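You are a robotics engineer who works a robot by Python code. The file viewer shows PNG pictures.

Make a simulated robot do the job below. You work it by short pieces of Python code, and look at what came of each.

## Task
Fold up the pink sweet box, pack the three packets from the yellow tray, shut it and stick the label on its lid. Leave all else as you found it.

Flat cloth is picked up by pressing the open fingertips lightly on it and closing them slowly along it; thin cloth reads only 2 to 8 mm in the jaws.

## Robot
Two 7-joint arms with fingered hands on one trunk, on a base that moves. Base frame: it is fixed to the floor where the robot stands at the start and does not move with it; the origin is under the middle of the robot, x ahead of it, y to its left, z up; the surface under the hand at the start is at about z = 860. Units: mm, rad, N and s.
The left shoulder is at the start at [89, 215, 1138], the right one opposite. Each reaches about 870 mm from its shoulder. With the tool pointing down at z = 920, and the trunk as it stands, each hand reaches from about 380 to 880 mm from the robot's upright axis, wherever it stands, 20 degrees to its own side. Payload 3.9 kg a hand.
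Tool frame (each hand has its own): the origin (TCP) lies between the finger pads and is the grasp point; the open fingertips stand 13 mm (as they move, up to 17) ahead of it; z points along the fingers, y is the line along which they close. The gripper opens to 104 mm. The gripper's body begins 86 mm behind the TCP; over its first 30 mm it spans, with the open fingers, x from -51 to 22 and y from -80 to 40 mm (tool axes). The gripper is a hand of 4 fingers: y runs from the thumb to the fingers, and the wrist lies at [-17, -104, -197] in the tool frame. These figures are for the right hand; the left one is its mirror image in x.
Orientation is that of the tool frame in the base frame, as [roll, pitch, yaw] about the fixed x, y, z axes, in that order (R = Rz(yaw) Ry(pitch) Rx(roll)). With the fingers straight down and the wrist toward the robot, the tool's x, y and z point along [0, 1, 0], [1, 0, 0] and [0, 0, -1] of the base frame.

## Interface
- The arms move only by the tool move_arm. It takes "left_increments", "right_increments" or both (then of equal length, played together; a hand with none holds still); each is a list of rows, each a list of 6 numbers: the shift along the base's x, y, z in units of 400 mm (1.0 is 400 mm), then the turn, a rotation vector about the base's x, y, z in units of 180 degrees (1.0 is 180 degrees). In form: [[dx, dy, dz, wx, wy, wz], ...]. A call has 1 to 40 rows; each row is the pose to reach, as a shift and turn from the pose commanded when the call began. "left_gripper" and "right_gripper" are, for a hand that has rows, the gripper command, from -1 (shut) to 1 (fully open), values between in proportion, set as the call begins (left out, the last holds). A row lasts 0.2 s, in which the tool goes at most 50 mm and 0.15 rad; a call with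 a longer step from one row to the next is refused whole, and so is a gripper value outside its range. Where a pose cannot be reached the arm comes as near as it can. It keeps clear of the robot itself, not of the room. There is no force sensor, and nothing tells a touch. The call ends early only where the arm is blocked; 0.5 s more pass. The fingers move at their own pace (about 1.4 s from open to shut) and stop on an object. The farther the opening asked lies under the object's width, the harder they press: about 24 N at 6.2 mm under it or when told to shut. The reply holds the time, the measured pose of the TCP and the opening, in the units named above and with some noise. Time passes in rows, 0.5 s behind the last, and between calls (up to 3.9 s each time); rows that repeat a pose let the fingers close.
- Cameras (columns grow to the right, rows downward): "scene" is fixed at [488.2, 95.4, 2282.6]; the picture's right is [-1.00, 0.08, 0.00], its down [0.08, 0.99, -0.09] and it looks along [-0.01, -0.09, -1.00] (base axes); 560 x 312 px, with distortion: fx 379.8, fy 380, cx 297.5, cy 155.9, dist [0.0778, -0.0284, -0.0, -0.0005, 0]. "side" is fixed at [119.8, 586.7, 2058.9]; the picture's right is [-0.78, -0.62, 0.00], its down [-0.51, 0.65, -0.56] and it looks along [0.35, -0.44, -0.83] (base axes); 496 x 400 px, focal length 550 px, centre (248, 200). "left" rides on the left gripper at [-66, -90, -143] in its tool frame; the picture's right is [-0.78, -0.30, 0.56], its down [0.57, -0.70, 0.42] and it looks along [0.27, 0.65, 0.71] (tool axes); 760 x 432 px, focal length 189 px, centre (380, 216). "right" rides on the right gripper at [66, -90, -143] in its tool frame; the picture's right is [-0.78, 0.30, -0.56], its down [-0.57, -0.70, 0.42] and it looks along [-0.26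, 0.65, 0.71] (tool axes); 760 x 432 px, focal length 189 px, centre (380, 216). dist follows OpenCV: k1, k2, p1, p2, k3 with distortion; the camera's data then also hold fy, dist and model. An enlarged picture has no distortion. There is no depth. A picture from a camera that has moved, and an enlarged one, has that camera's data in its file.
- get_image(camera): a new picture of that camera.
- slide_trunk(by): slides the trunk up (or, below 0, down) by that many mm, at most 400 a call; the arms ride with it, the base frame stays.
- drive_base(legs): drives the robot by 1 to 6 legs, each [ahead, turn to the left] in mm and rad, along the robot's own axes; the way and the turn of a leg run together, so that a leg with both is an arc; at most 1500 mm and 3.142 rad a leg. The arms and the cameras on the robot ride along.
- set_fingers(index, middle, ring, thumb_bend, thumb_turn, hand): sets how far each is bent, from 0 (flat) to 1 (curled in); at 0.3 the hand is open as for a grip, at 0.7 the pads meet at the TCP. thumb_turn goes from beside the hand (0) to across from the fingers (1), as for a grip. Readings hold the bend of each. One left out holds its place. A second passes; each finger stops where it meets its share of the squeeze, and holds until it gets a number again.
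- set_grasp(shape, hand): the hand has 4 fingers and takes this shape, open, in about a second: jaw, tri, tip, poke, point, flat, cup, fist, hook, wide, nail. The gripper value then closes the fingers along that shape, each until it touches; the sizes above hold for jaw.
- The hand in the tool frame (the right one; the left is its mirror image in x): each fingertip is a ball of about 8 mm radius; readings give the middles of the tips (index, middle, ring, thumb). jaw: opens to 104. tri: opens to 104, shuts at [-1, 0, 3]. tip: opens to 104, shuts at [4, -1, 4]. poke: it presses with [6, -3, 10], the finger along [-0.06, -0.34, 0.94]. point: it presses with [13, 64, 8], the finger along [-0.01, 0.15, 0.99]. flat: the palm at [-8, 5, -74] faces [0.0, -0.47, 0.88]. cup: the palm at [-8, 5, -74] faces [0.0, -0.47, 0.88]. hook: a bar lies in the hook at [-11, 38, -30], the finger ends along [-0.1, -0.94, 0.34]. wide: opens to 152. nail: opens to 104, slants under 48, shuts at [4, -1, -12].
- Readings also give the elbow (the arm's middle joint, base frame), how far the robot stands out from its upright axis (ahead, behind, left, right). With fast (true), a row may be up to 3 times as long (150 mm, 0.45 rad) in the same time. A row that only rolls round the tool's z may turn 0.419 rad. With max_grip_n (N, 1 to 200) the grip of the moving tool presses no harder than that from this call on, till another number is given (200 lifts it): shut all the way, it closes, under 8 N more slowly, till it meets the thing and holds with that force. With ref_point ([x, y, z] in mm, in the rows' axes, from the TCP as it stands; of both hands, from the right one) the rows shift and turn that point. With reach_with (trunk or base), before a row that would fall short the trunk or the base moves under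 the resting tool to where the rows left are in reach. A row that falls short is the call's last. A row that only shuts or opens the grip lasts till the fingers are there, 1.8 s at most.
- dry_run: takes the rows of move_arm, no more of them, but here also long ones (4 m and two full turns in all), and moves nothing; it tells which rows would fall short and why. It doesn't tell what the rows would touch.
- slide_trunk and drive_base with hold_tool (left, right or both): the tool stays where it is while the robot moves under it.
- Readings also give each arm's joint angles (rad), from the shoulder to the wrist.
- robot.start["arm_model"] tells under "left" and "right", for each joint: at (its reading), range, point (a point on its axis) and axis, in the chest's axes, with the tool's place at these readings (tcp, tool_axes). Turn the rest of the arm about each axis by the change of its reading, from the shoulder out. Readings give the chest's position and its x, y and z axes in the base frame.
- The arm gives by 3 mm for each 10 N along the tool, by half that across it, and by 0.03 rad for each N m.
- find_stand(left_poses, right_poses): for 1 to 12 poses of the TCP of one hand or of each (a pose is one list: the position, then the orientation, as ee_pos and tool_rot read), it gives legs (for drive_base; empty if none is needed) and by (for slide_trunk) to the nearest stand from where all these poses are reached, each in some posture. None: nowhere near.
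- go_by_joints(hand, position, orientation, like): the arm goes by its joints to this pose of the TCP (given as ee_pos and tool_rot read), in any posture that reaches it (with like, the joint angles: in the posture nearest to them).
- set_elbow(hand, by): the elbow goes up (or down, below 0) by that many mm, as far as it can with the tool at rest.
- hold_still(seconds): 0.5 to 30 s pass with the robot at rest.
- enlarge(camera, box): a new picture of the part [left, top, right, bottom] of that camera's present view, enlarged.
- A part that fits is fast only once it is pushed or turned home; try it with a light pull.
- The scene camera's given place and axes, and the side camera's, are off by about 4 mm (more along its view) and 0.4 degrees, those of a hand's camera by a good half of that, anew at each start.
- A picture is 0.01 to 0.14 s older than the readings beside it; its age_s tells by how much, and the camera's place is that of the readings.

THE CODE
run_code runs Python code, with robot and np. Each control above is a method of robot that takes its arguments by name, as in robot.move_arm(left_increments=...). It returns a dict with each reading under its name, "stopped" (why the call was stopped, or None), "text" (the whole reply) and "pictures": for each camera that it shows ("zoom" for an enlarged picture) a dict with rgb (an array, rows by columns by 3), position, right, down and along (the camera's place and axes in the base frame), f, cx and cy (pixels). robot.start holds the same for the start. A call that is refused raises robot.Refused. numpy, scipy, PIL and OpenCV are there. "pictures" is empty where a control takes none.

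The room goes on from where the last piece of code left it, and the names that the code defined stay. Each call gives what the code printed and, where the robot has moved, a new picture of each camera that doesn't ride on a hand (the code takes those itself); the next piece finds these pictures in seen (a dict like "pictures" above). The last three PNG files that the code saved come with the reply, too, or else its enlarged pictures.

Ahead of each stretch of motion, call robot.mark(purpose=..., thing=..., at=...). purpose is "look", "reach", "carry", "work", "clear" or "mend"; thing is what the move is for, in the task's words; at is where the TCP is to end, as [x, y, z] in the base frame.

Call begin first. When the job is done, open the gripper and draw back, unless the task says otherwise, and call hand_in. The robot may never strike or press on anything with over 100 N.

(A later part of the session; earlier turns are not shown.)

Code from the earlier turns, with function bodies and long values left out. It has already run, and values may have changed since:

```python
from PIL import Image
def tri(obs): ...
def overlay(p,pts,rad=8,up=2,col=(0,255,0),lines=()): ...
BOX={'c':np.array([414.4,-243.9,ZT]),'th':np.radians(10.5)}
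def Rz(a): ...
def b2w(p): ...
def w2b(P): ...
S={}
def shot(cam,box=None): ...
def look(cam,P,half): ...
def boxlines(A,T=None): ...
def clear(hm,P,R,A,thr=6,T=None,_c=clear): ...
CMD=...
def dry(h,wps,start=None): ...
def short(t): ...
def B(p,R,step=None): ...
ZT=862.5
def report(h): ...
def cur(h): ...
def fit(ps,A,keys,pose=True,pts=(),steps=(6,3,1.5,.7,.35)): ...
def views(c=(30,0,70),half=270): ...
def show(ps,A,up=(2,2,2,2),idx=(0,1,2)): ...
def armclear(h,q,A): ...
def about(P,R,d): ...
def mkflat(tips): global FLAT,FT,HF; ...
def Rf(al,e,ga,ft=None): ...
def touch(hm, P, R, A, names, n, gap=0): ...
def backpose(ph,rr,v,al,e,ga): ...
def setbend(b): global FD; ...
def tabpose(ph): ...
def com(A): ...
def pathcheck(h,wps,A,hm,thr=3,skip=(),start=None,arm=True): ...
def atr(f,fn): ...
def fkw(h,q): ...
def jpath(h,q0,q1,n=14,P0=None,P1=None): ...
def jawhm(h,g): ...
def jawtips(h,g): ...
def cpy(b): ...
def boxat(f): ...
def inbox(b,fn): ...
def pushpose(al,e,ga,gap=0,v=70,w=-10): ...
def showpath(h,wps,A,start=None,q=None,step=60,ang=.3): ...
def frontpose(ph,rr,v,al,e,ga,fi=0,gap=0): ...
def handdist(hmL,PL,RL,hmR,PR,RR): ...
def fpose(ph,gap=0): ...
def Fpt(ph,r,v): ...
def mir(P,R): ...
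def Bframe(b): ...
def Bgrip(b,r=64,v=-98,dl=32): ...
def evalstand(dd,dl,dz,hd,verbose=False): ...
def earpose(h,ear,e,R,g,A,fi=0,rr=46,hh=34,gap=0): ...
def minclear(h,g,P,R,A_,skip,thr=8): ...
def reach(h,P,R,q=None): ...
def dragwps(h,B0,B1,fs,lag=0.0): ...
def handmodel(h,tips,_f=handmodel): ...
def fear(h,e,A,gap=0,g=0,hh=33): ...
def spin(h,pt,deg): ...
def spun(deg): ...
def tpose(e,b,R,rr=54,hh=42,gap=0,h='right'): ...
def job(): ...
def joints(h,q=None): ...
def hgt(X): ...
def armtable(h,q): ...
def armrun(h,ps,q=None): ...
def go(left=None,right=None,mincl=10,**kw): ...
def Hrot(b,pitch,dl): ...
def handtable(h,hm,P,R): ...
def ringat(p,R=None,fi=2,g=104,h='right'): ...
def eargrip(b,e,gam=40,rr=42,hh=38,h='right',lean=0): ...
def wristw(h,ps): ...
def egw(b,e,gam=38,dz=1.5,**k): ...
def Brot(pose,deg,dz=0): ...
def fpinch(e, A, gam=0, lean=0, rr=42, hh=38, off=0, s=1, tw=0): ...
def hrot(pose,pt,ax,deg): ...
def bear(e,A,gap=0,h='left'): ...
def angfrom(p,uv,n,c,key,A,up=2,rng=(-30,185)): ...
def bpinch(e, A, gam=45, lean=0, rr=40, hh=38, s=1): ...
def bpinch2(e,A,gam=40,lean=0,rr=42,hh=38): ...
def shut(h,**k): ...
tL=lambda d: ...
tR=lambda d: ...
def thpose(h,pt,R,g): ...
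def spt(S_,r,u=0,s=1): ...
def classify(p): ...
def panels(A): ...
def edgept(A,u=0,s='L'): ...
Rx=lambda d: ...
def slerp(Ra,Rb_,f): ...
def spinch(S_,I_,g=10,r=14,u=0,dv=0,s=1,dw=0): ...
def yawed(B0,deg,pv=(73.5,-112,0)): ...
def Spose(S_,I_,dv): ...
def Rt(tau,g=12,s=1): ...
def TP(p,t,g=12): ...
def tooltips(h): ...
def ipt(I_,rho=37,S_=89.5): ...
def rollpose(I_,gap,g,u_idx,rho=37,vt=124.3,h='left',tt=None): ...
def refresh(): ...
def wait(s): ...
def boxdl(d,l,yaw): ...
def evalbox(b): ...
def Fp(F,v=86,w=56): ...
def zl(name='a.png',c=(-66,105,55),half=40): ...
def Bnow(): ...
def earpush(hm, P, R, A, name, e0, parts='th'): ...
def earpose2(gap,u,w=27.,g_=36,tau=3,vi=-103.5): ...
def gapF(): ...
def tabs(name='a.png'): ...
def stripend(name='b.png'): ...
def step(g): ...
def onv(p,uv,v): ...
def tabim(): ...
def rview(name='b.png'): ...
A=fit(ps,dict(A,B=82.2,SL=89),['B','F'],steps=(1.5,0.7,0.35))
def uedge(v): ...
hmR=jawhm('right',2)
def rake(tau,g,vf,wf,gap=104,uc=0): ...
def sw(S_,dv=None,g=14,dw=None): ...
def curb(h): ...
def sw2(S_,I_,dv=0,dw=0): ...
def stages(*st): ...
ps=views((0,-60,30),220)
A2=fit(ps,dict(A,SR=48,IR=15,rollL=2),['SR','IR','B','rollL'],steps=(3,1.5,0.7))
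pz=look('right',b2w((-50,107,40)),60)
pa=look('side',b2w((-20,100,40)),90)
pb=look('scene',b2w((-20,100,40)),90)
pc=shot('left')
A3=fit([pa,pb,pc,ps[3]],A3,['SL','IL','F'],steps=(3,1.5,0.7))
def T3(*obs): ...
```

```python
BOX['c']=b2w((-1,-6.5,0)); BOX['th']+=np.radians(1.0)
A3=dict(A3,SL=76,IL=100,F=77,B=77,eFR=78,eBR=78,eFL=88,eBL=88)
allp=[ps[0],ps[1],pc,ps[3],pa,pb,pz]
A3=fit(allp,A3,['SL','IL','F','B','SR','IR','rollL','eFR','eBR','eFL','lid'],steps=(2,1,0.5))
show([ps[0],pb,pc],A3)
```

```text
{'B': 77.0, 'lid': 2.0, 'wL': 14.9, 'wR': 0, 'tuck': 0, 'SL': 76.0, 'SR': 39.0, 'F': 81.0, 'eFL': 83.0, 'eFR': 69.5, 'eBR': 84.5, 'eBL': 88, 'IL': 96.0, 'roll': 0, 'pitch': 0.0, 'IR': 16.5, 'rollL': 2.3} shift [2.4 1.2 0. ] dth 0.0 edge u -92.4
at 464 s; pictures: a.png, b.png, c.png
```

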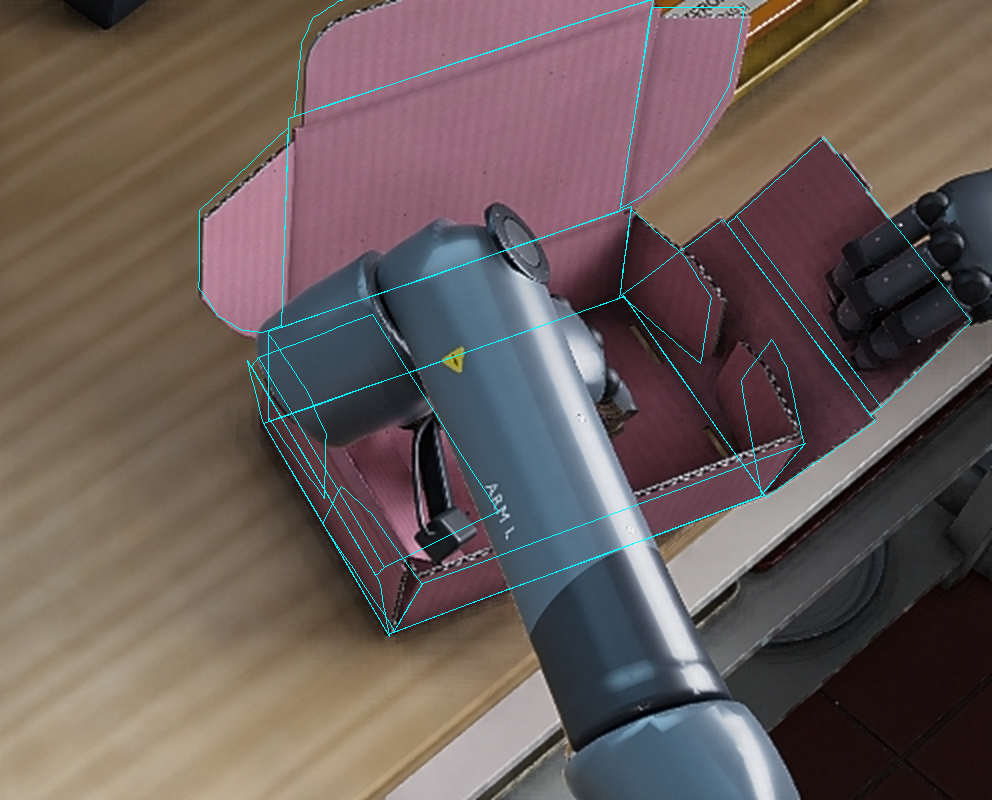

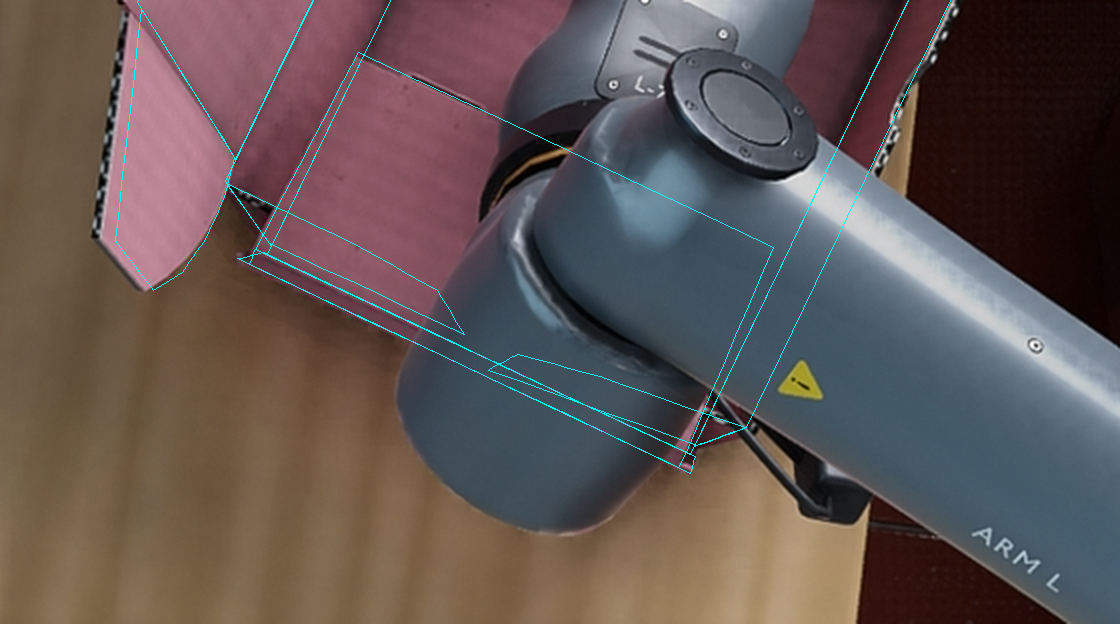

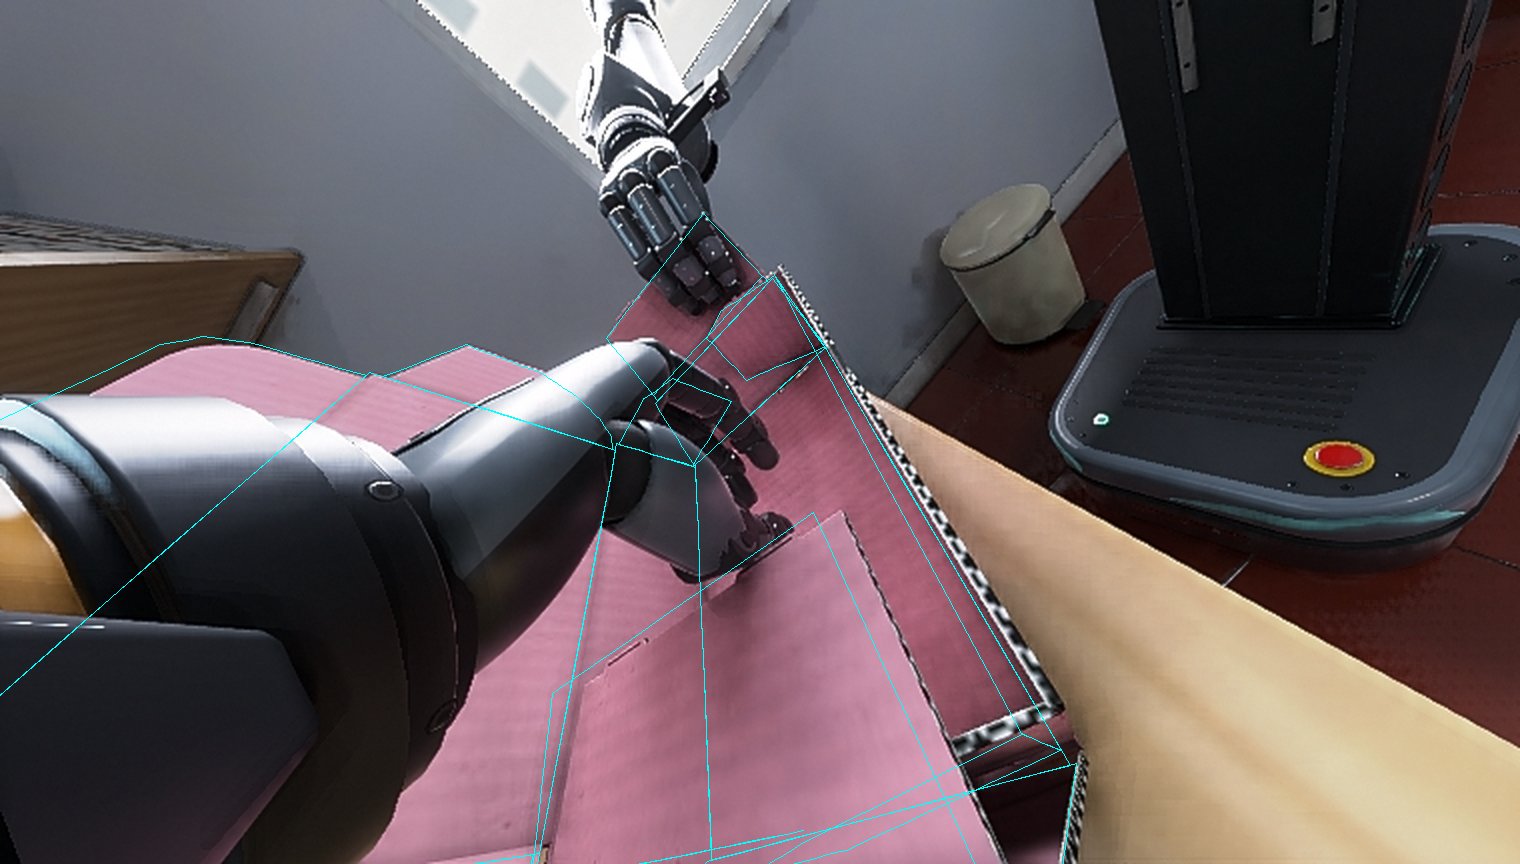

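```python
A.update(A3); A.update(F=78,B=76.5,SL=78,IL=98,eFR=77,eBR=79,eFL=87,lid=1)
M,poly=panels(A)['IR']; X=(M@np.array([39,-257,0,1.]))[:3]
p1=look('right',b2w(X),8)
M,poly=panels(A)['IL']; X2=(M@np.array([39,257,0,1.]))[:3]
p2=look('left',b2w(X2),8)
X3=(M@np.array([-39,257,0,1.]))[:3]
p3_=look('right',b2w(X3),8)
for n,p in zip('abc',(p1,p2,p3_)): Image.fromarray(p['rgb']).resize((1520,864),Image.LANCZOS).save(n+'.png')
print(np.linalg.norm(p1['position']-b2w(X)),np.linalg.norm(p2['position']-b2w(X2)),p1['f'])
```

```text
210.91715461640422 176.00371705756987 1131.8
at 464 s; pictures: a.png, b.png, c.png
```

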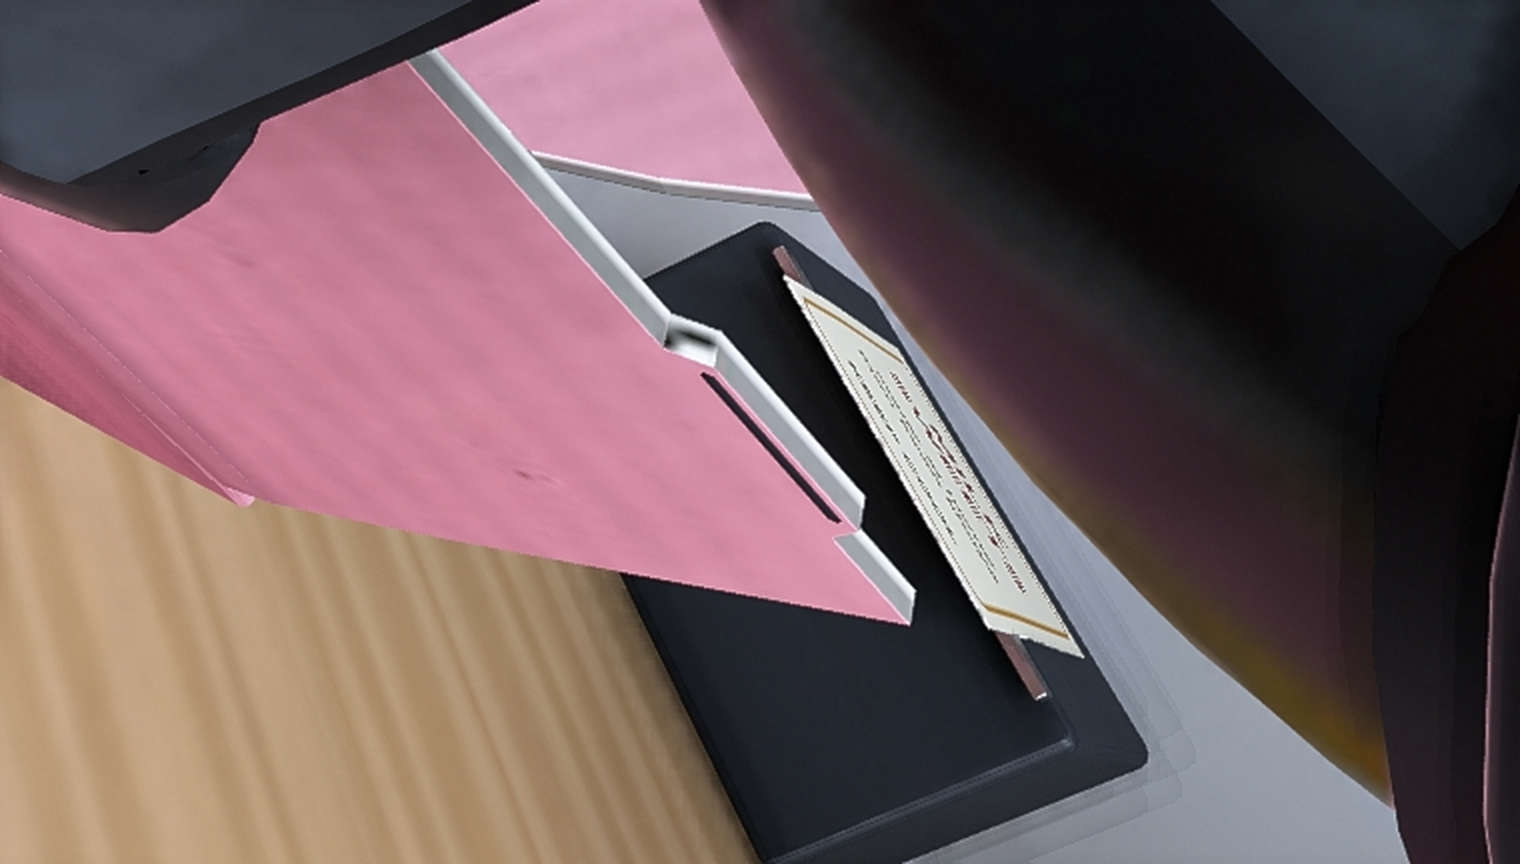

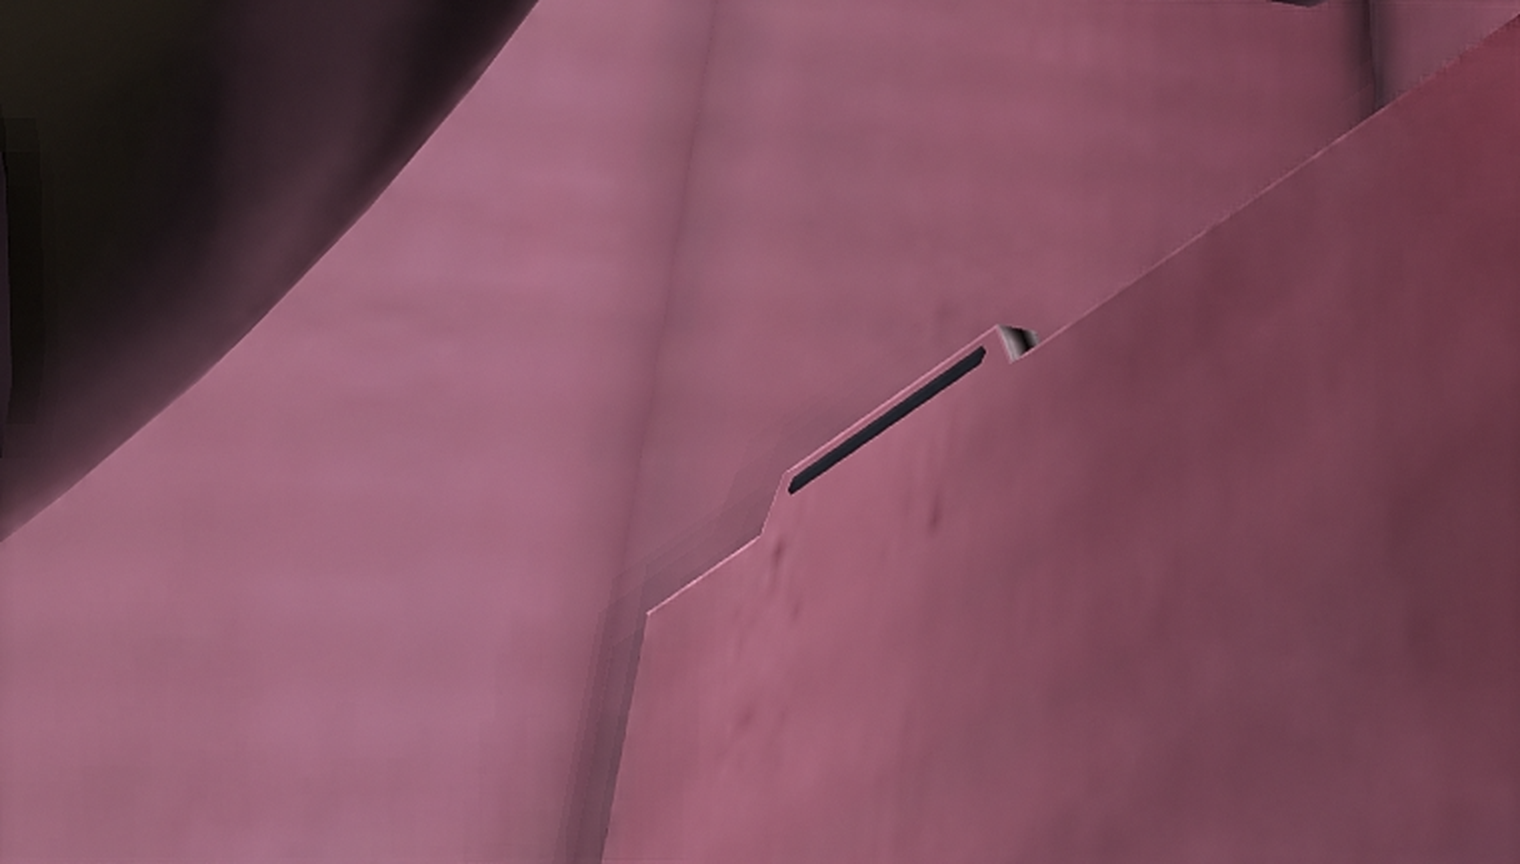

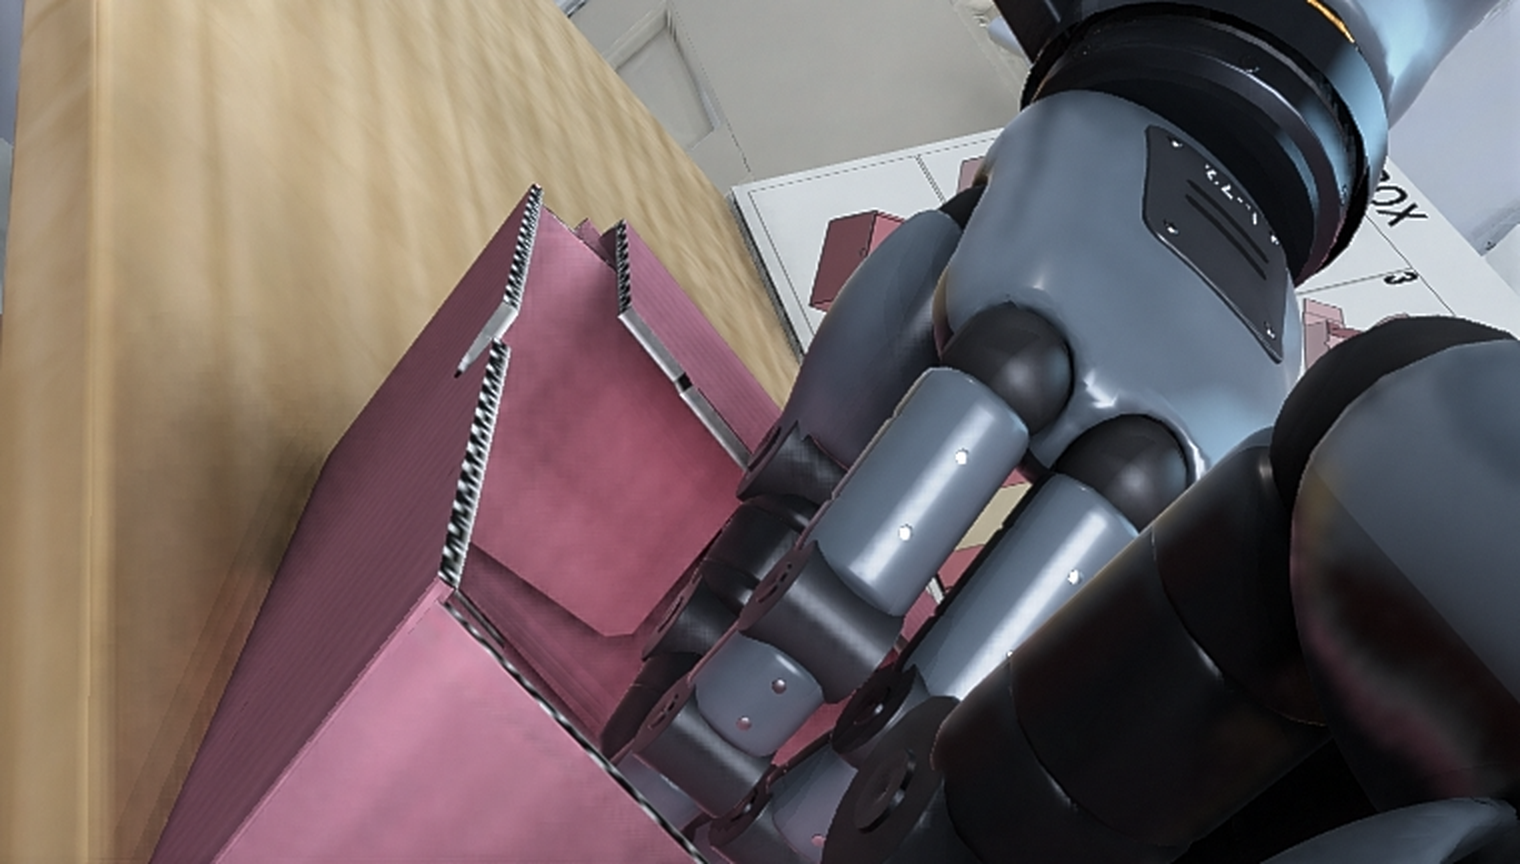

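```python
P0,R0=curb('left'); PR0,RR0=curb('right'); print(P0,PR0)
robot.mark(purpose='work',thing='hold the base down and fold the right side wall of the pink sweet box up',at=[float(x) for x in b2w((-42,-108,91))])
L_,R_=stages(([B([P0[0],P0[1]-3,20],R0,6)],[B(PR0+[0,0,-8],RR0,4)]),([B([P0[0],P0[1]-3,9],R0,5)],None))
go(left=L_,right=R_,lg=6,ang=0.14)
ps=views((0,-20,30),220)
A2=fit(ps,dict(A,rollL=0,SR=44,IR=15),['SR','IR','B','F','SL','IL'],steps=(3,1.5,0.7))
show(ps,A2,idx=(0,2,3))
```

```text
[-14.56  10.95  42.  ] [ -43.22 -177.48   78.66]
left arm over table 103 margin 0.62
right arm over table 606 margin 0.33
t 466.1 rows 7
left tcp [-15.4   8.8  14.9] err [-0.9  0.9  5.9] [-0.2  0.1 -0.2] gap 6.9 tips [[-22.5, -3.1, 12.5], [-3.6, -1.4, 14.6], [15.6, -1.5, 20.5], [-15.0, 16.7, 10.2]] q [ 0.76  0.48 -0.72  1.28  1.69 -1.38 -1.54]
right tcp [ -44.7 -176.4   69.8] err [-1.5  1.  -0.8] [-0.2  0.1 -0. ] gap 0.0 tips [[-51.4, -169.0, 67.9], [-33.5, -170.7, 71.1], [-15.7, -175.0, 77.4], [-45.2, -182.9, 64.4]] q [-0.02  1.3  -0.81  2.17 -0.54  0.    1.12]
{'B': 57.8, 'lid': 1, 'wL': 14.9, 'wR': 0, 'tuck': 0, 'SL': 112.5, 'SR': 30.5, 'F': 39.0, 'eFL': 87, 'eFR': 77, 'eBR': 79, 'eBL': 88, 'IL': 56.0, 'roll': 0, 'pitch': 0.0, 'IR': 0.0, 'rollL': 0} shift [30.5 15.2  0. ] dth -6.45 edge u -126.2
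at 466 s; pictures: scene, side, a.png, b.png, c.png
```

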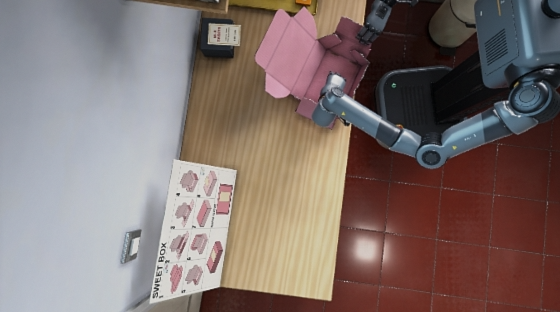

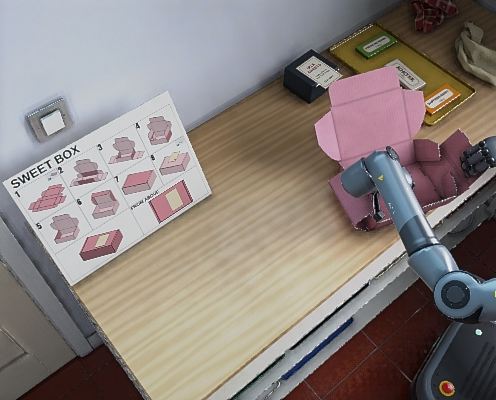

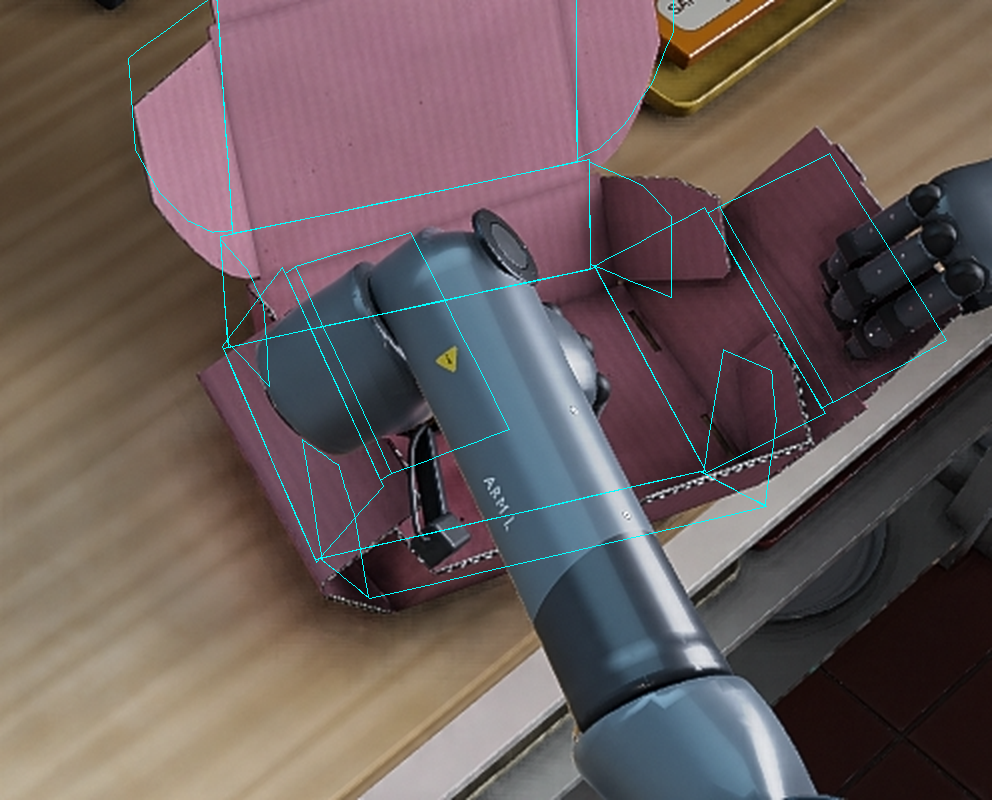

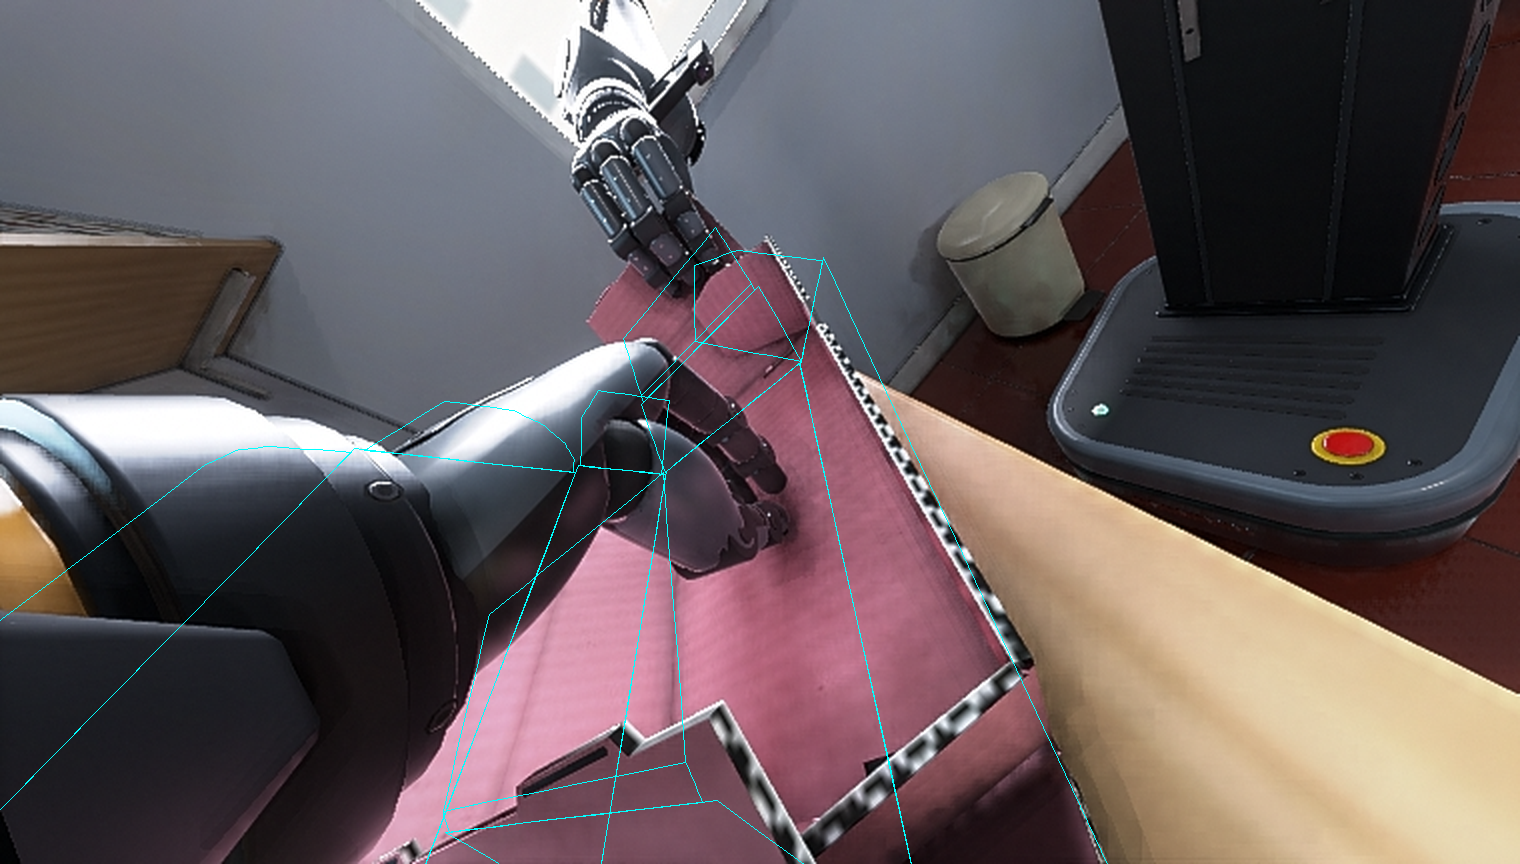

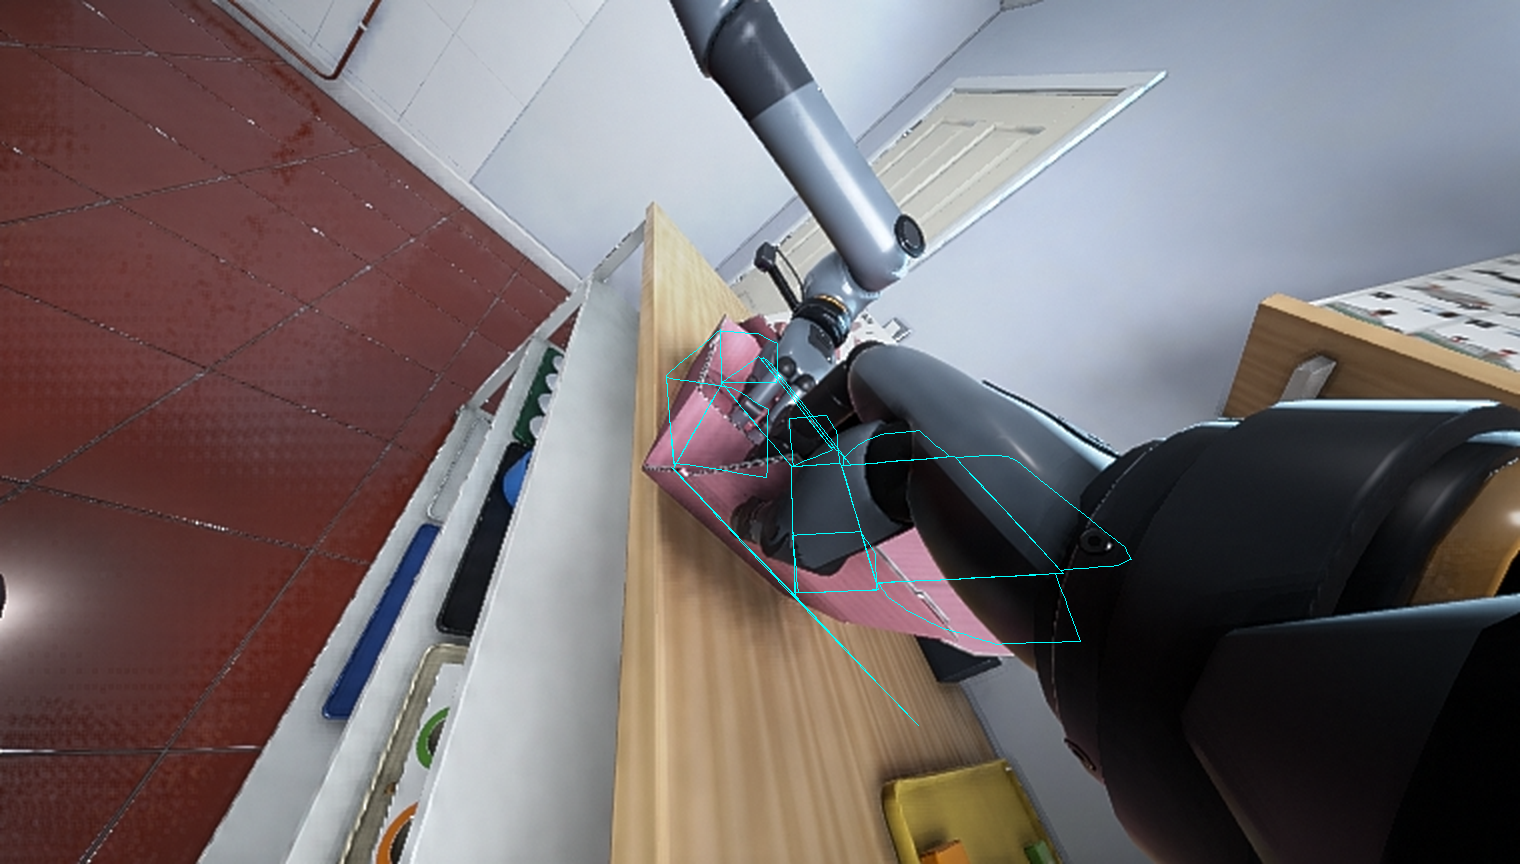

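```python
def setbox_from(h,Pb,Rbx):
    # restore BOX so that CMD[h] has these box coordinates
    Q=CMD[h][1]@Rbx.T; th=np.arctan2(Q[1,0],Q[0,0]); BOX['th']=th; c=CMD[h][0]-Rz(th)@np.array(Pb); c[2]=ZT; BOX['c']=c
setbox_from('right',PR0+[0,0,-8],RR0); BOXs=cpy(BOX); print(BOX)
A2=dict(A,rollL=0,SR=44,IR=15,B=56,F=70,SL=50,IL=90,eFR=68,eBR=62,eFL=80,eBL=70)
A2=fit(ps,A2,['B','F','SL','IL','SR','IR','eFR','eBR','eFL','eBL'],pose=False,steps=(4,2,1))
A2=fit(ps,A2,['B','F','SL','IL','SR','IR','eFR','eBR','eFL','eBL','lid'],steps=(1,0.5))
show(ps,A2,idx=(0,1,2))
```

```text
{'c': array([ 321.17, -295.61,  862.5 ]), 'th': np.float64(-0.5314527572322736)}
{'B': 47, 'lid': 1, 'wL': 14.9, 'wR': 0, 'tuck': 0, 'SL': 45, 'SR': 44, 'F': 75, 'eFL': 82, 'eFR': 66, 'eBR': 60, 'eBL': 94, 'IL': 92, 'roll': 0, 'pitch': 0.0, 'IR': 13, 'rollL': 0} shift [0. 0. 0.] dth 0.0 edge u -92.4
{'B': 47.0, 'lid': 1.0, 'wL': 14.9, 'wR': 0, 'tuck': 0, 'SL': 44.5, 'SR': 44.0, 'F': 74.5, 'eFL': 80.5, 'eFR': 70.5, 'eBR': 64.0, 'eBL': 94.0, 'IL': 91.5, 'roll': 0, 'pitch': 0.0, 'IR': 13.5, 'rollL': 0} shift [-0.  -0.6  0. ] dth 0.0 edge u -92.2
at 466 s; pictures: a.png, b.png, c.png
```

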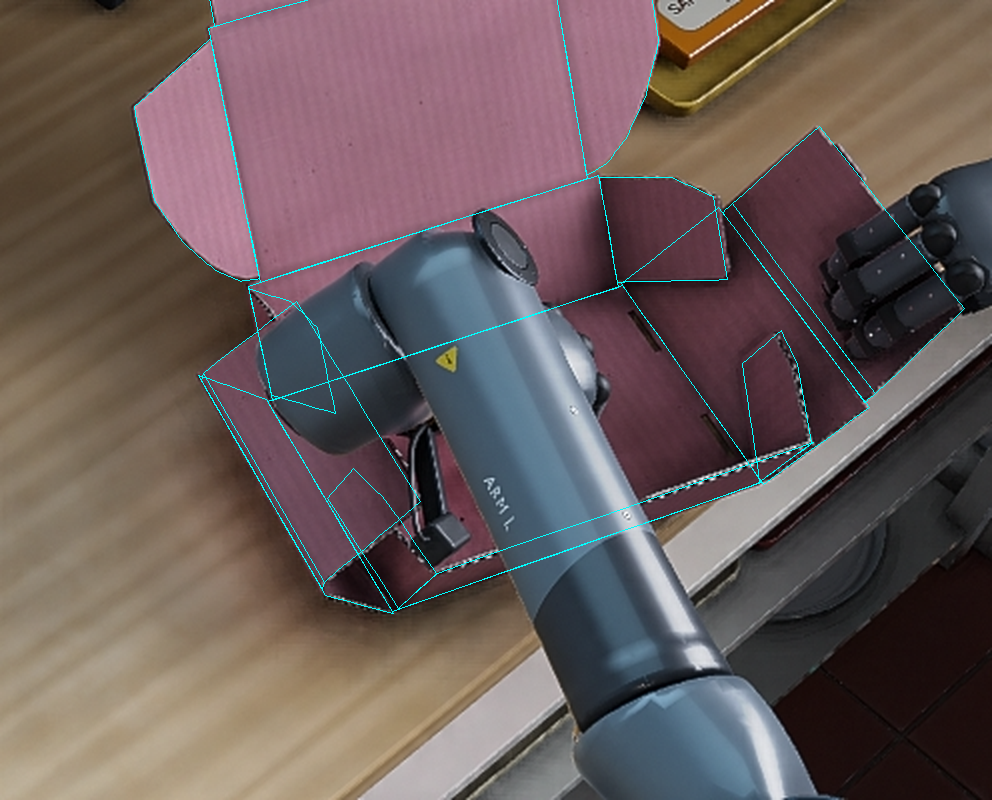

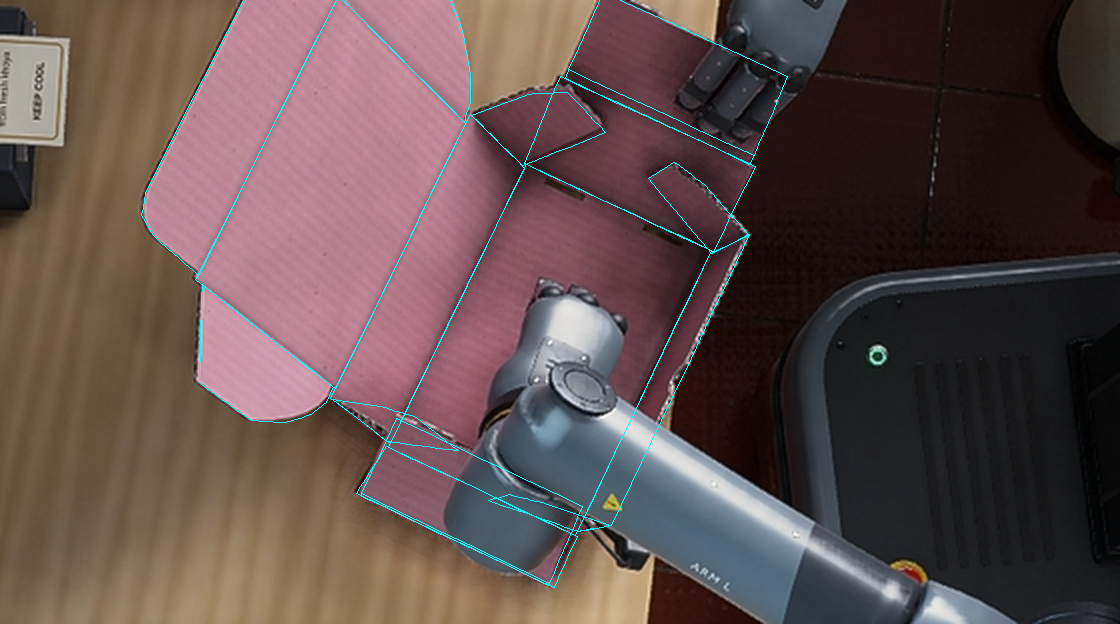

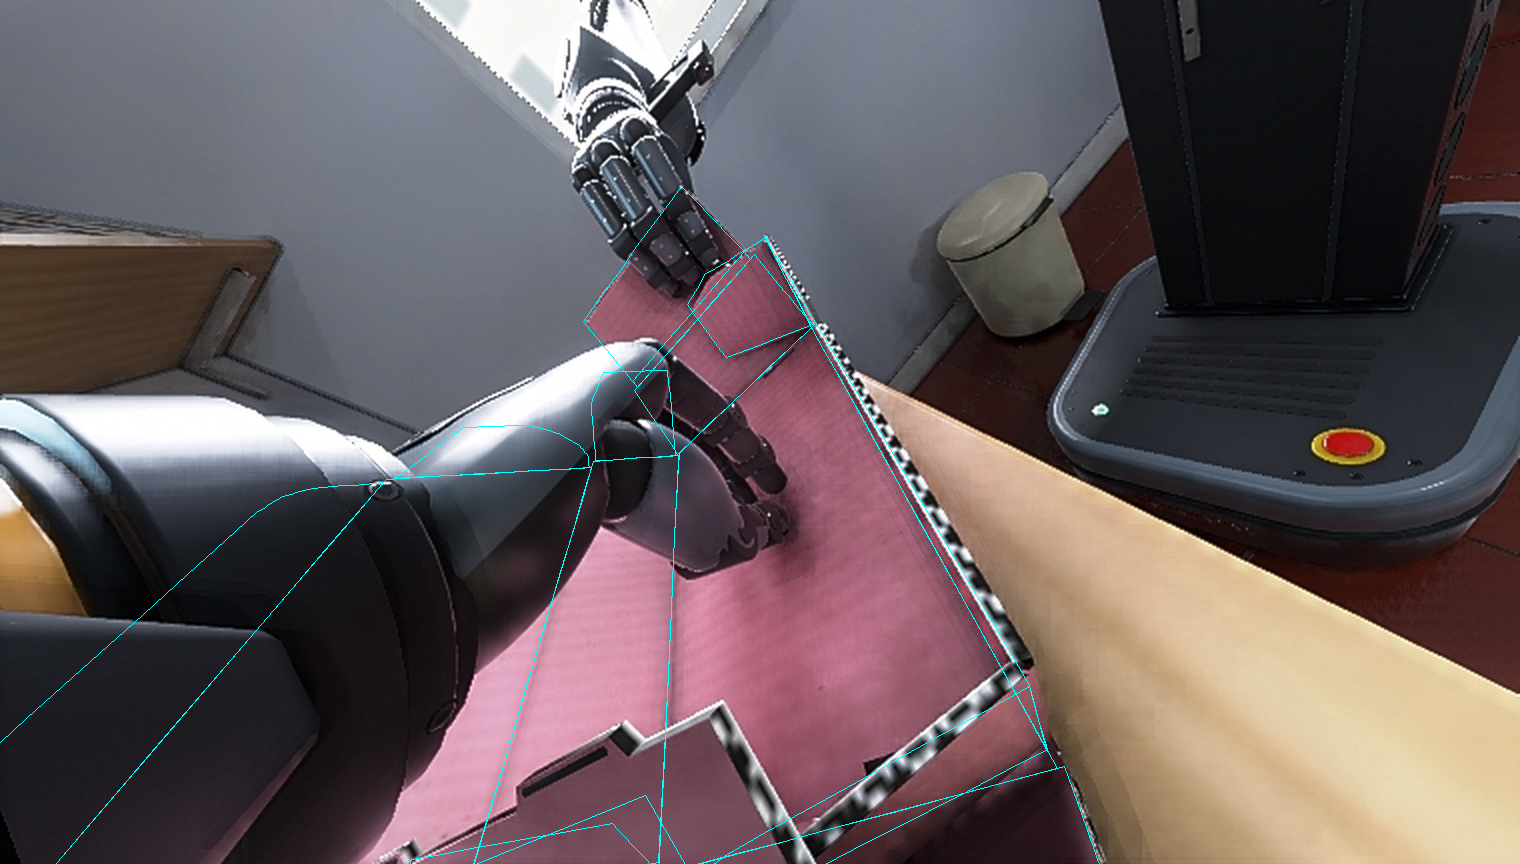

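```python
A.update(A2)
pa=look('side',b2w((-50,120,50)),60); pb=look('scene',b2w((70,120,60)),60); pz=look('right',b2w((-40,112,50)),50)
for n,p in zip('abc',(pa,pb,pz)): overlay(p,[],up=2,lines=boxlines(dict(A,eFL=88,eBL=80))).save(n+'.png')
print(S['chest_position'] if 'chest_position' in S else [k for k in S])
```

```text
['stopped', 'text', 't', 'left_ee_pos', 'left_tool_rot', 'left_finger_gap', 'left_shape', 'left_bend', 'left_fingertips', 'left_joint angles', 'left_elbow', 'right_ee_pos', 'right_tool_rot', 'right_finger_gap', 'right_shape', 'right_bend', 'right_fingertips', 'right_joint angles', 'right_elbow', 'trunk travel left (down, up)', 'robot x, y, heading', 'stands out', 'chest position', 'chest axes', "right joints allow a turn about the tool's z of", 'taken', "left joints allow a turn about the tool's z of", 'stopped in row 9 (right hand)']
at 466 s; pictures: a.png, b.png, c.png
```

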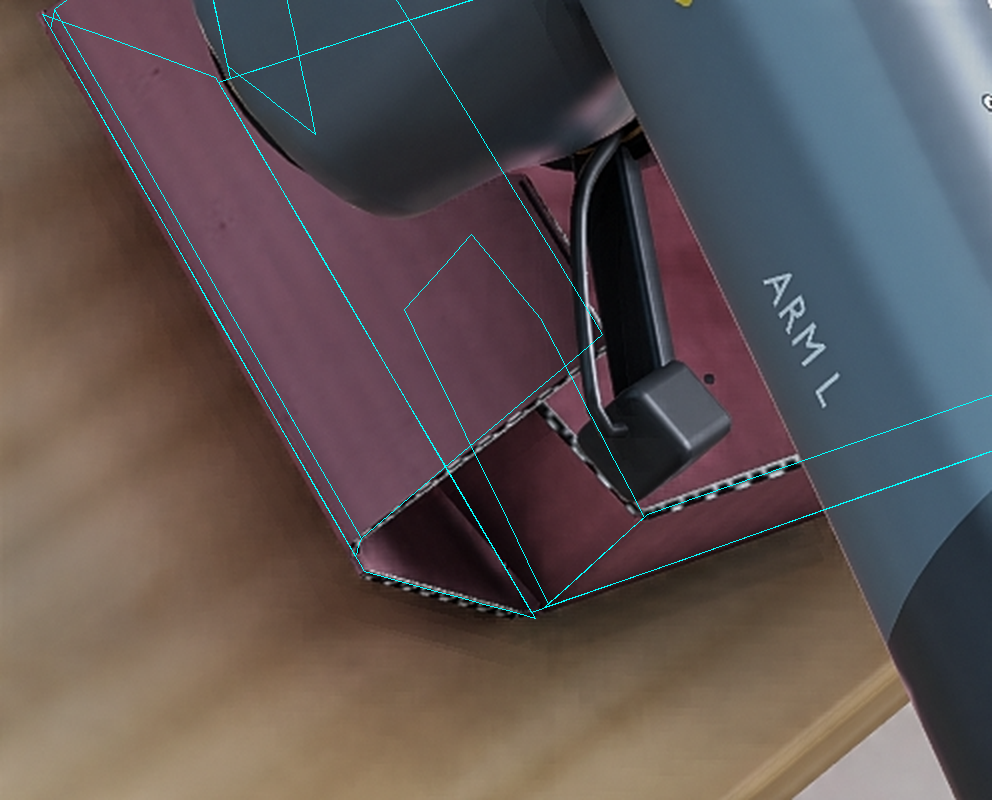

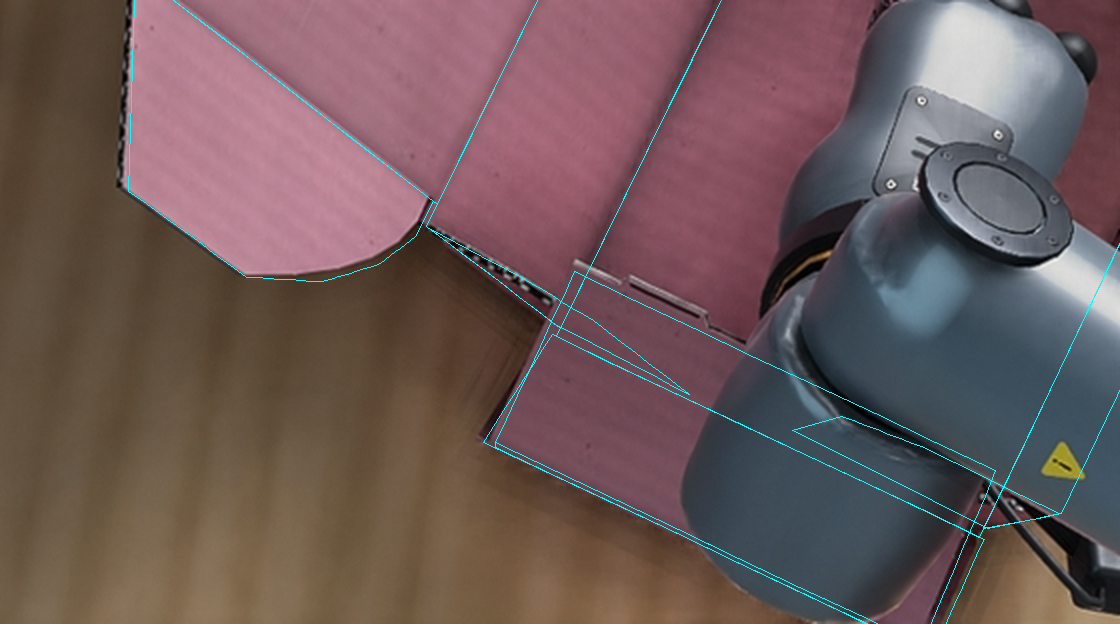

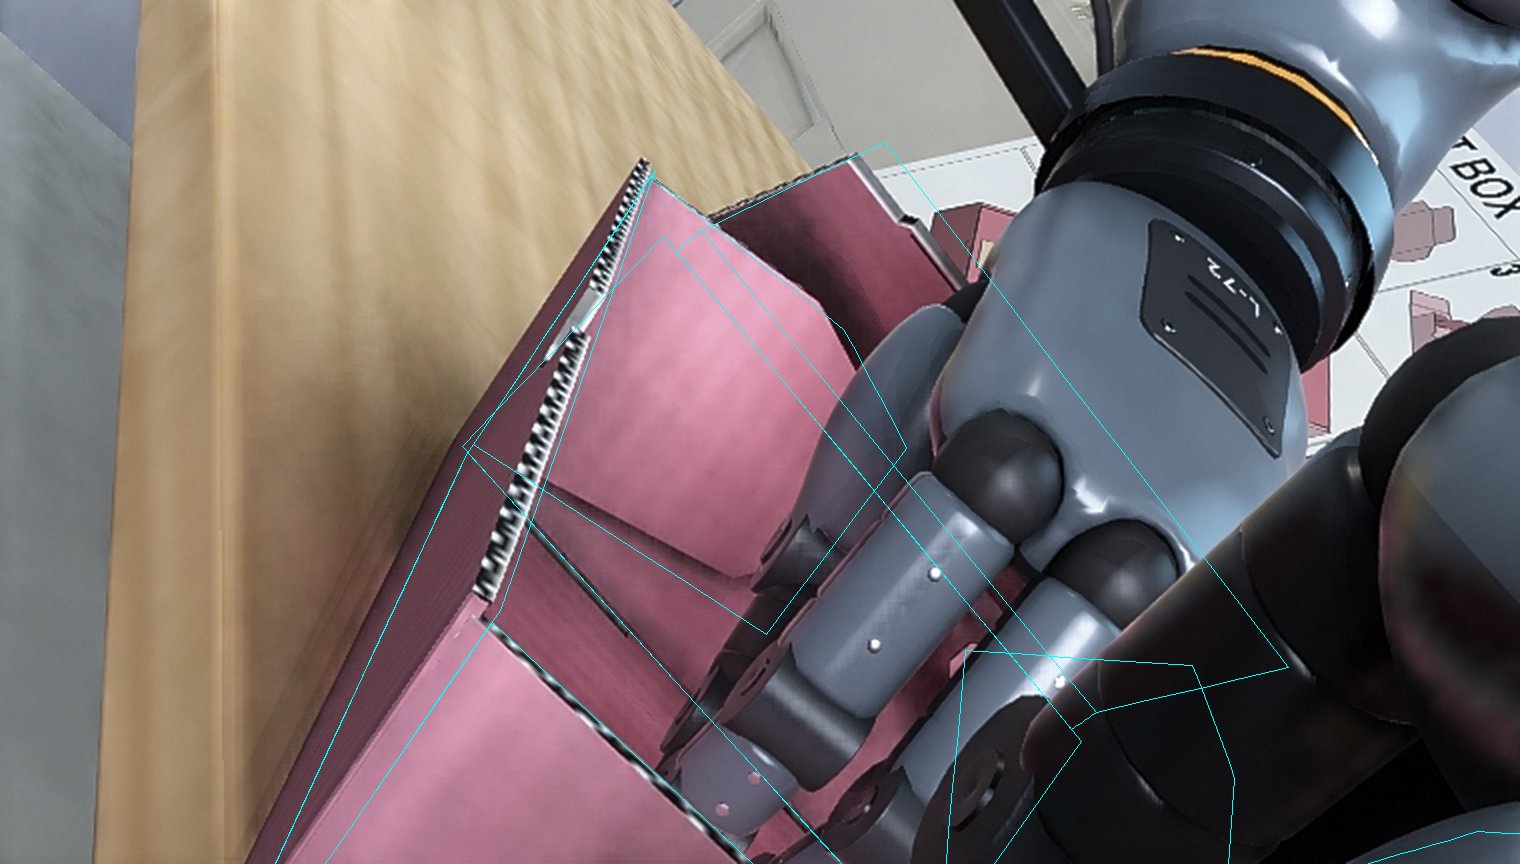

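```python
A.update(eFL=75,eBL=74,F=73,SL=46)
PR0,RR0=curb('right'); ang0=64; print(PR0,sw2(45,19)[0])
seq=[(54,15),(63,12),(72,9),(81,7),(89,5),(96,4)]
wr=[B(*sw2(s_,i_,dw=0.5),12) for s_,i_ in seq]
q=showpath('right',wr,A); print(short(dry('right',wr)))
hmL=jawhm('left',7)
print([handdist(hmL,*curb('left'),hmR,*sw2(*s_))[0] for s_ in seq])
print(clear(hmR,*sw2(96,4),dict(A,SR=96,IR=4,eFR=95,eBR=95),8))
```

```text
[ -43.22 -176.88   70.66] [ -43.22 -174.16   68.44]
[ -43. -170.   74.] 0 0.33 [ 0.15  1.37 -0.95  2.19 -0.54 -0.06  1.2 ] 135.0
[ -43. -164.   77.] 0 0.31 [ 0.35  1.42 -1.14  2.21 -0.52 -0.12  1.26] 130.0
[ -43. -158.   80.] 0 0.28 [ 0.62  1.46 -1.39  2.24 -0.44 -0.19  1.28] 127.0
[ -43. -153.   83.] 0 0.24 [ 0.85  1.46 -1.6   2.27 -0.32 -0.25  1.23] 124.0
[ -43. -146.   86.] 0 0.22 [ 1.02  1.44 -1.74  2.3  -0.16 -0.31  1.13] 121.0
[ -43. -140.   88.] 0 0.19 [ 1.13  1.4  -1.81  2.32  0.02 -0.37  1.02] 119.0
[ -43. -134.   90.] 0 0.18 [ 1.2   1.36 -1.83  2.34  0.21 -0.45  0.9 ] 118.0
[ -43. -127.   91.] 0 0.17 [ 1.24  1.32 -1.81  2.34  0.39 -0.54  0.78] 120.0
[ -43. -115.   92.] 0 0.19 [ 1.29  1.22 -1.76  2.32  0.63 -0.67  0.65] 126.0
[ -43. -104.   91.] 0 0.24 [ 1.31  1.13 -1.69  2.27  0.82 -0.81  0.55] 136.0
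every row is in reach
[123, 109, 94, 76, 60, 44]
{'index3-eFR': 6.0, 'th3-eFR': 7.7, 'index3-stR': 4.1, 'middle3-stR': 7.7, 'th3-stR': 6.1, 'index2-IR': 6.9, 'index3-IR': 0.2, 'middle2-IR': 7.3, 'middle3-IR': 1.3, 'ring3-IR': 2.4, 'th1-IR': 5.0, 'th2-IR': 4.4, 'th3-IR': 0.8}
at 466 s; pictures: scene, side
```

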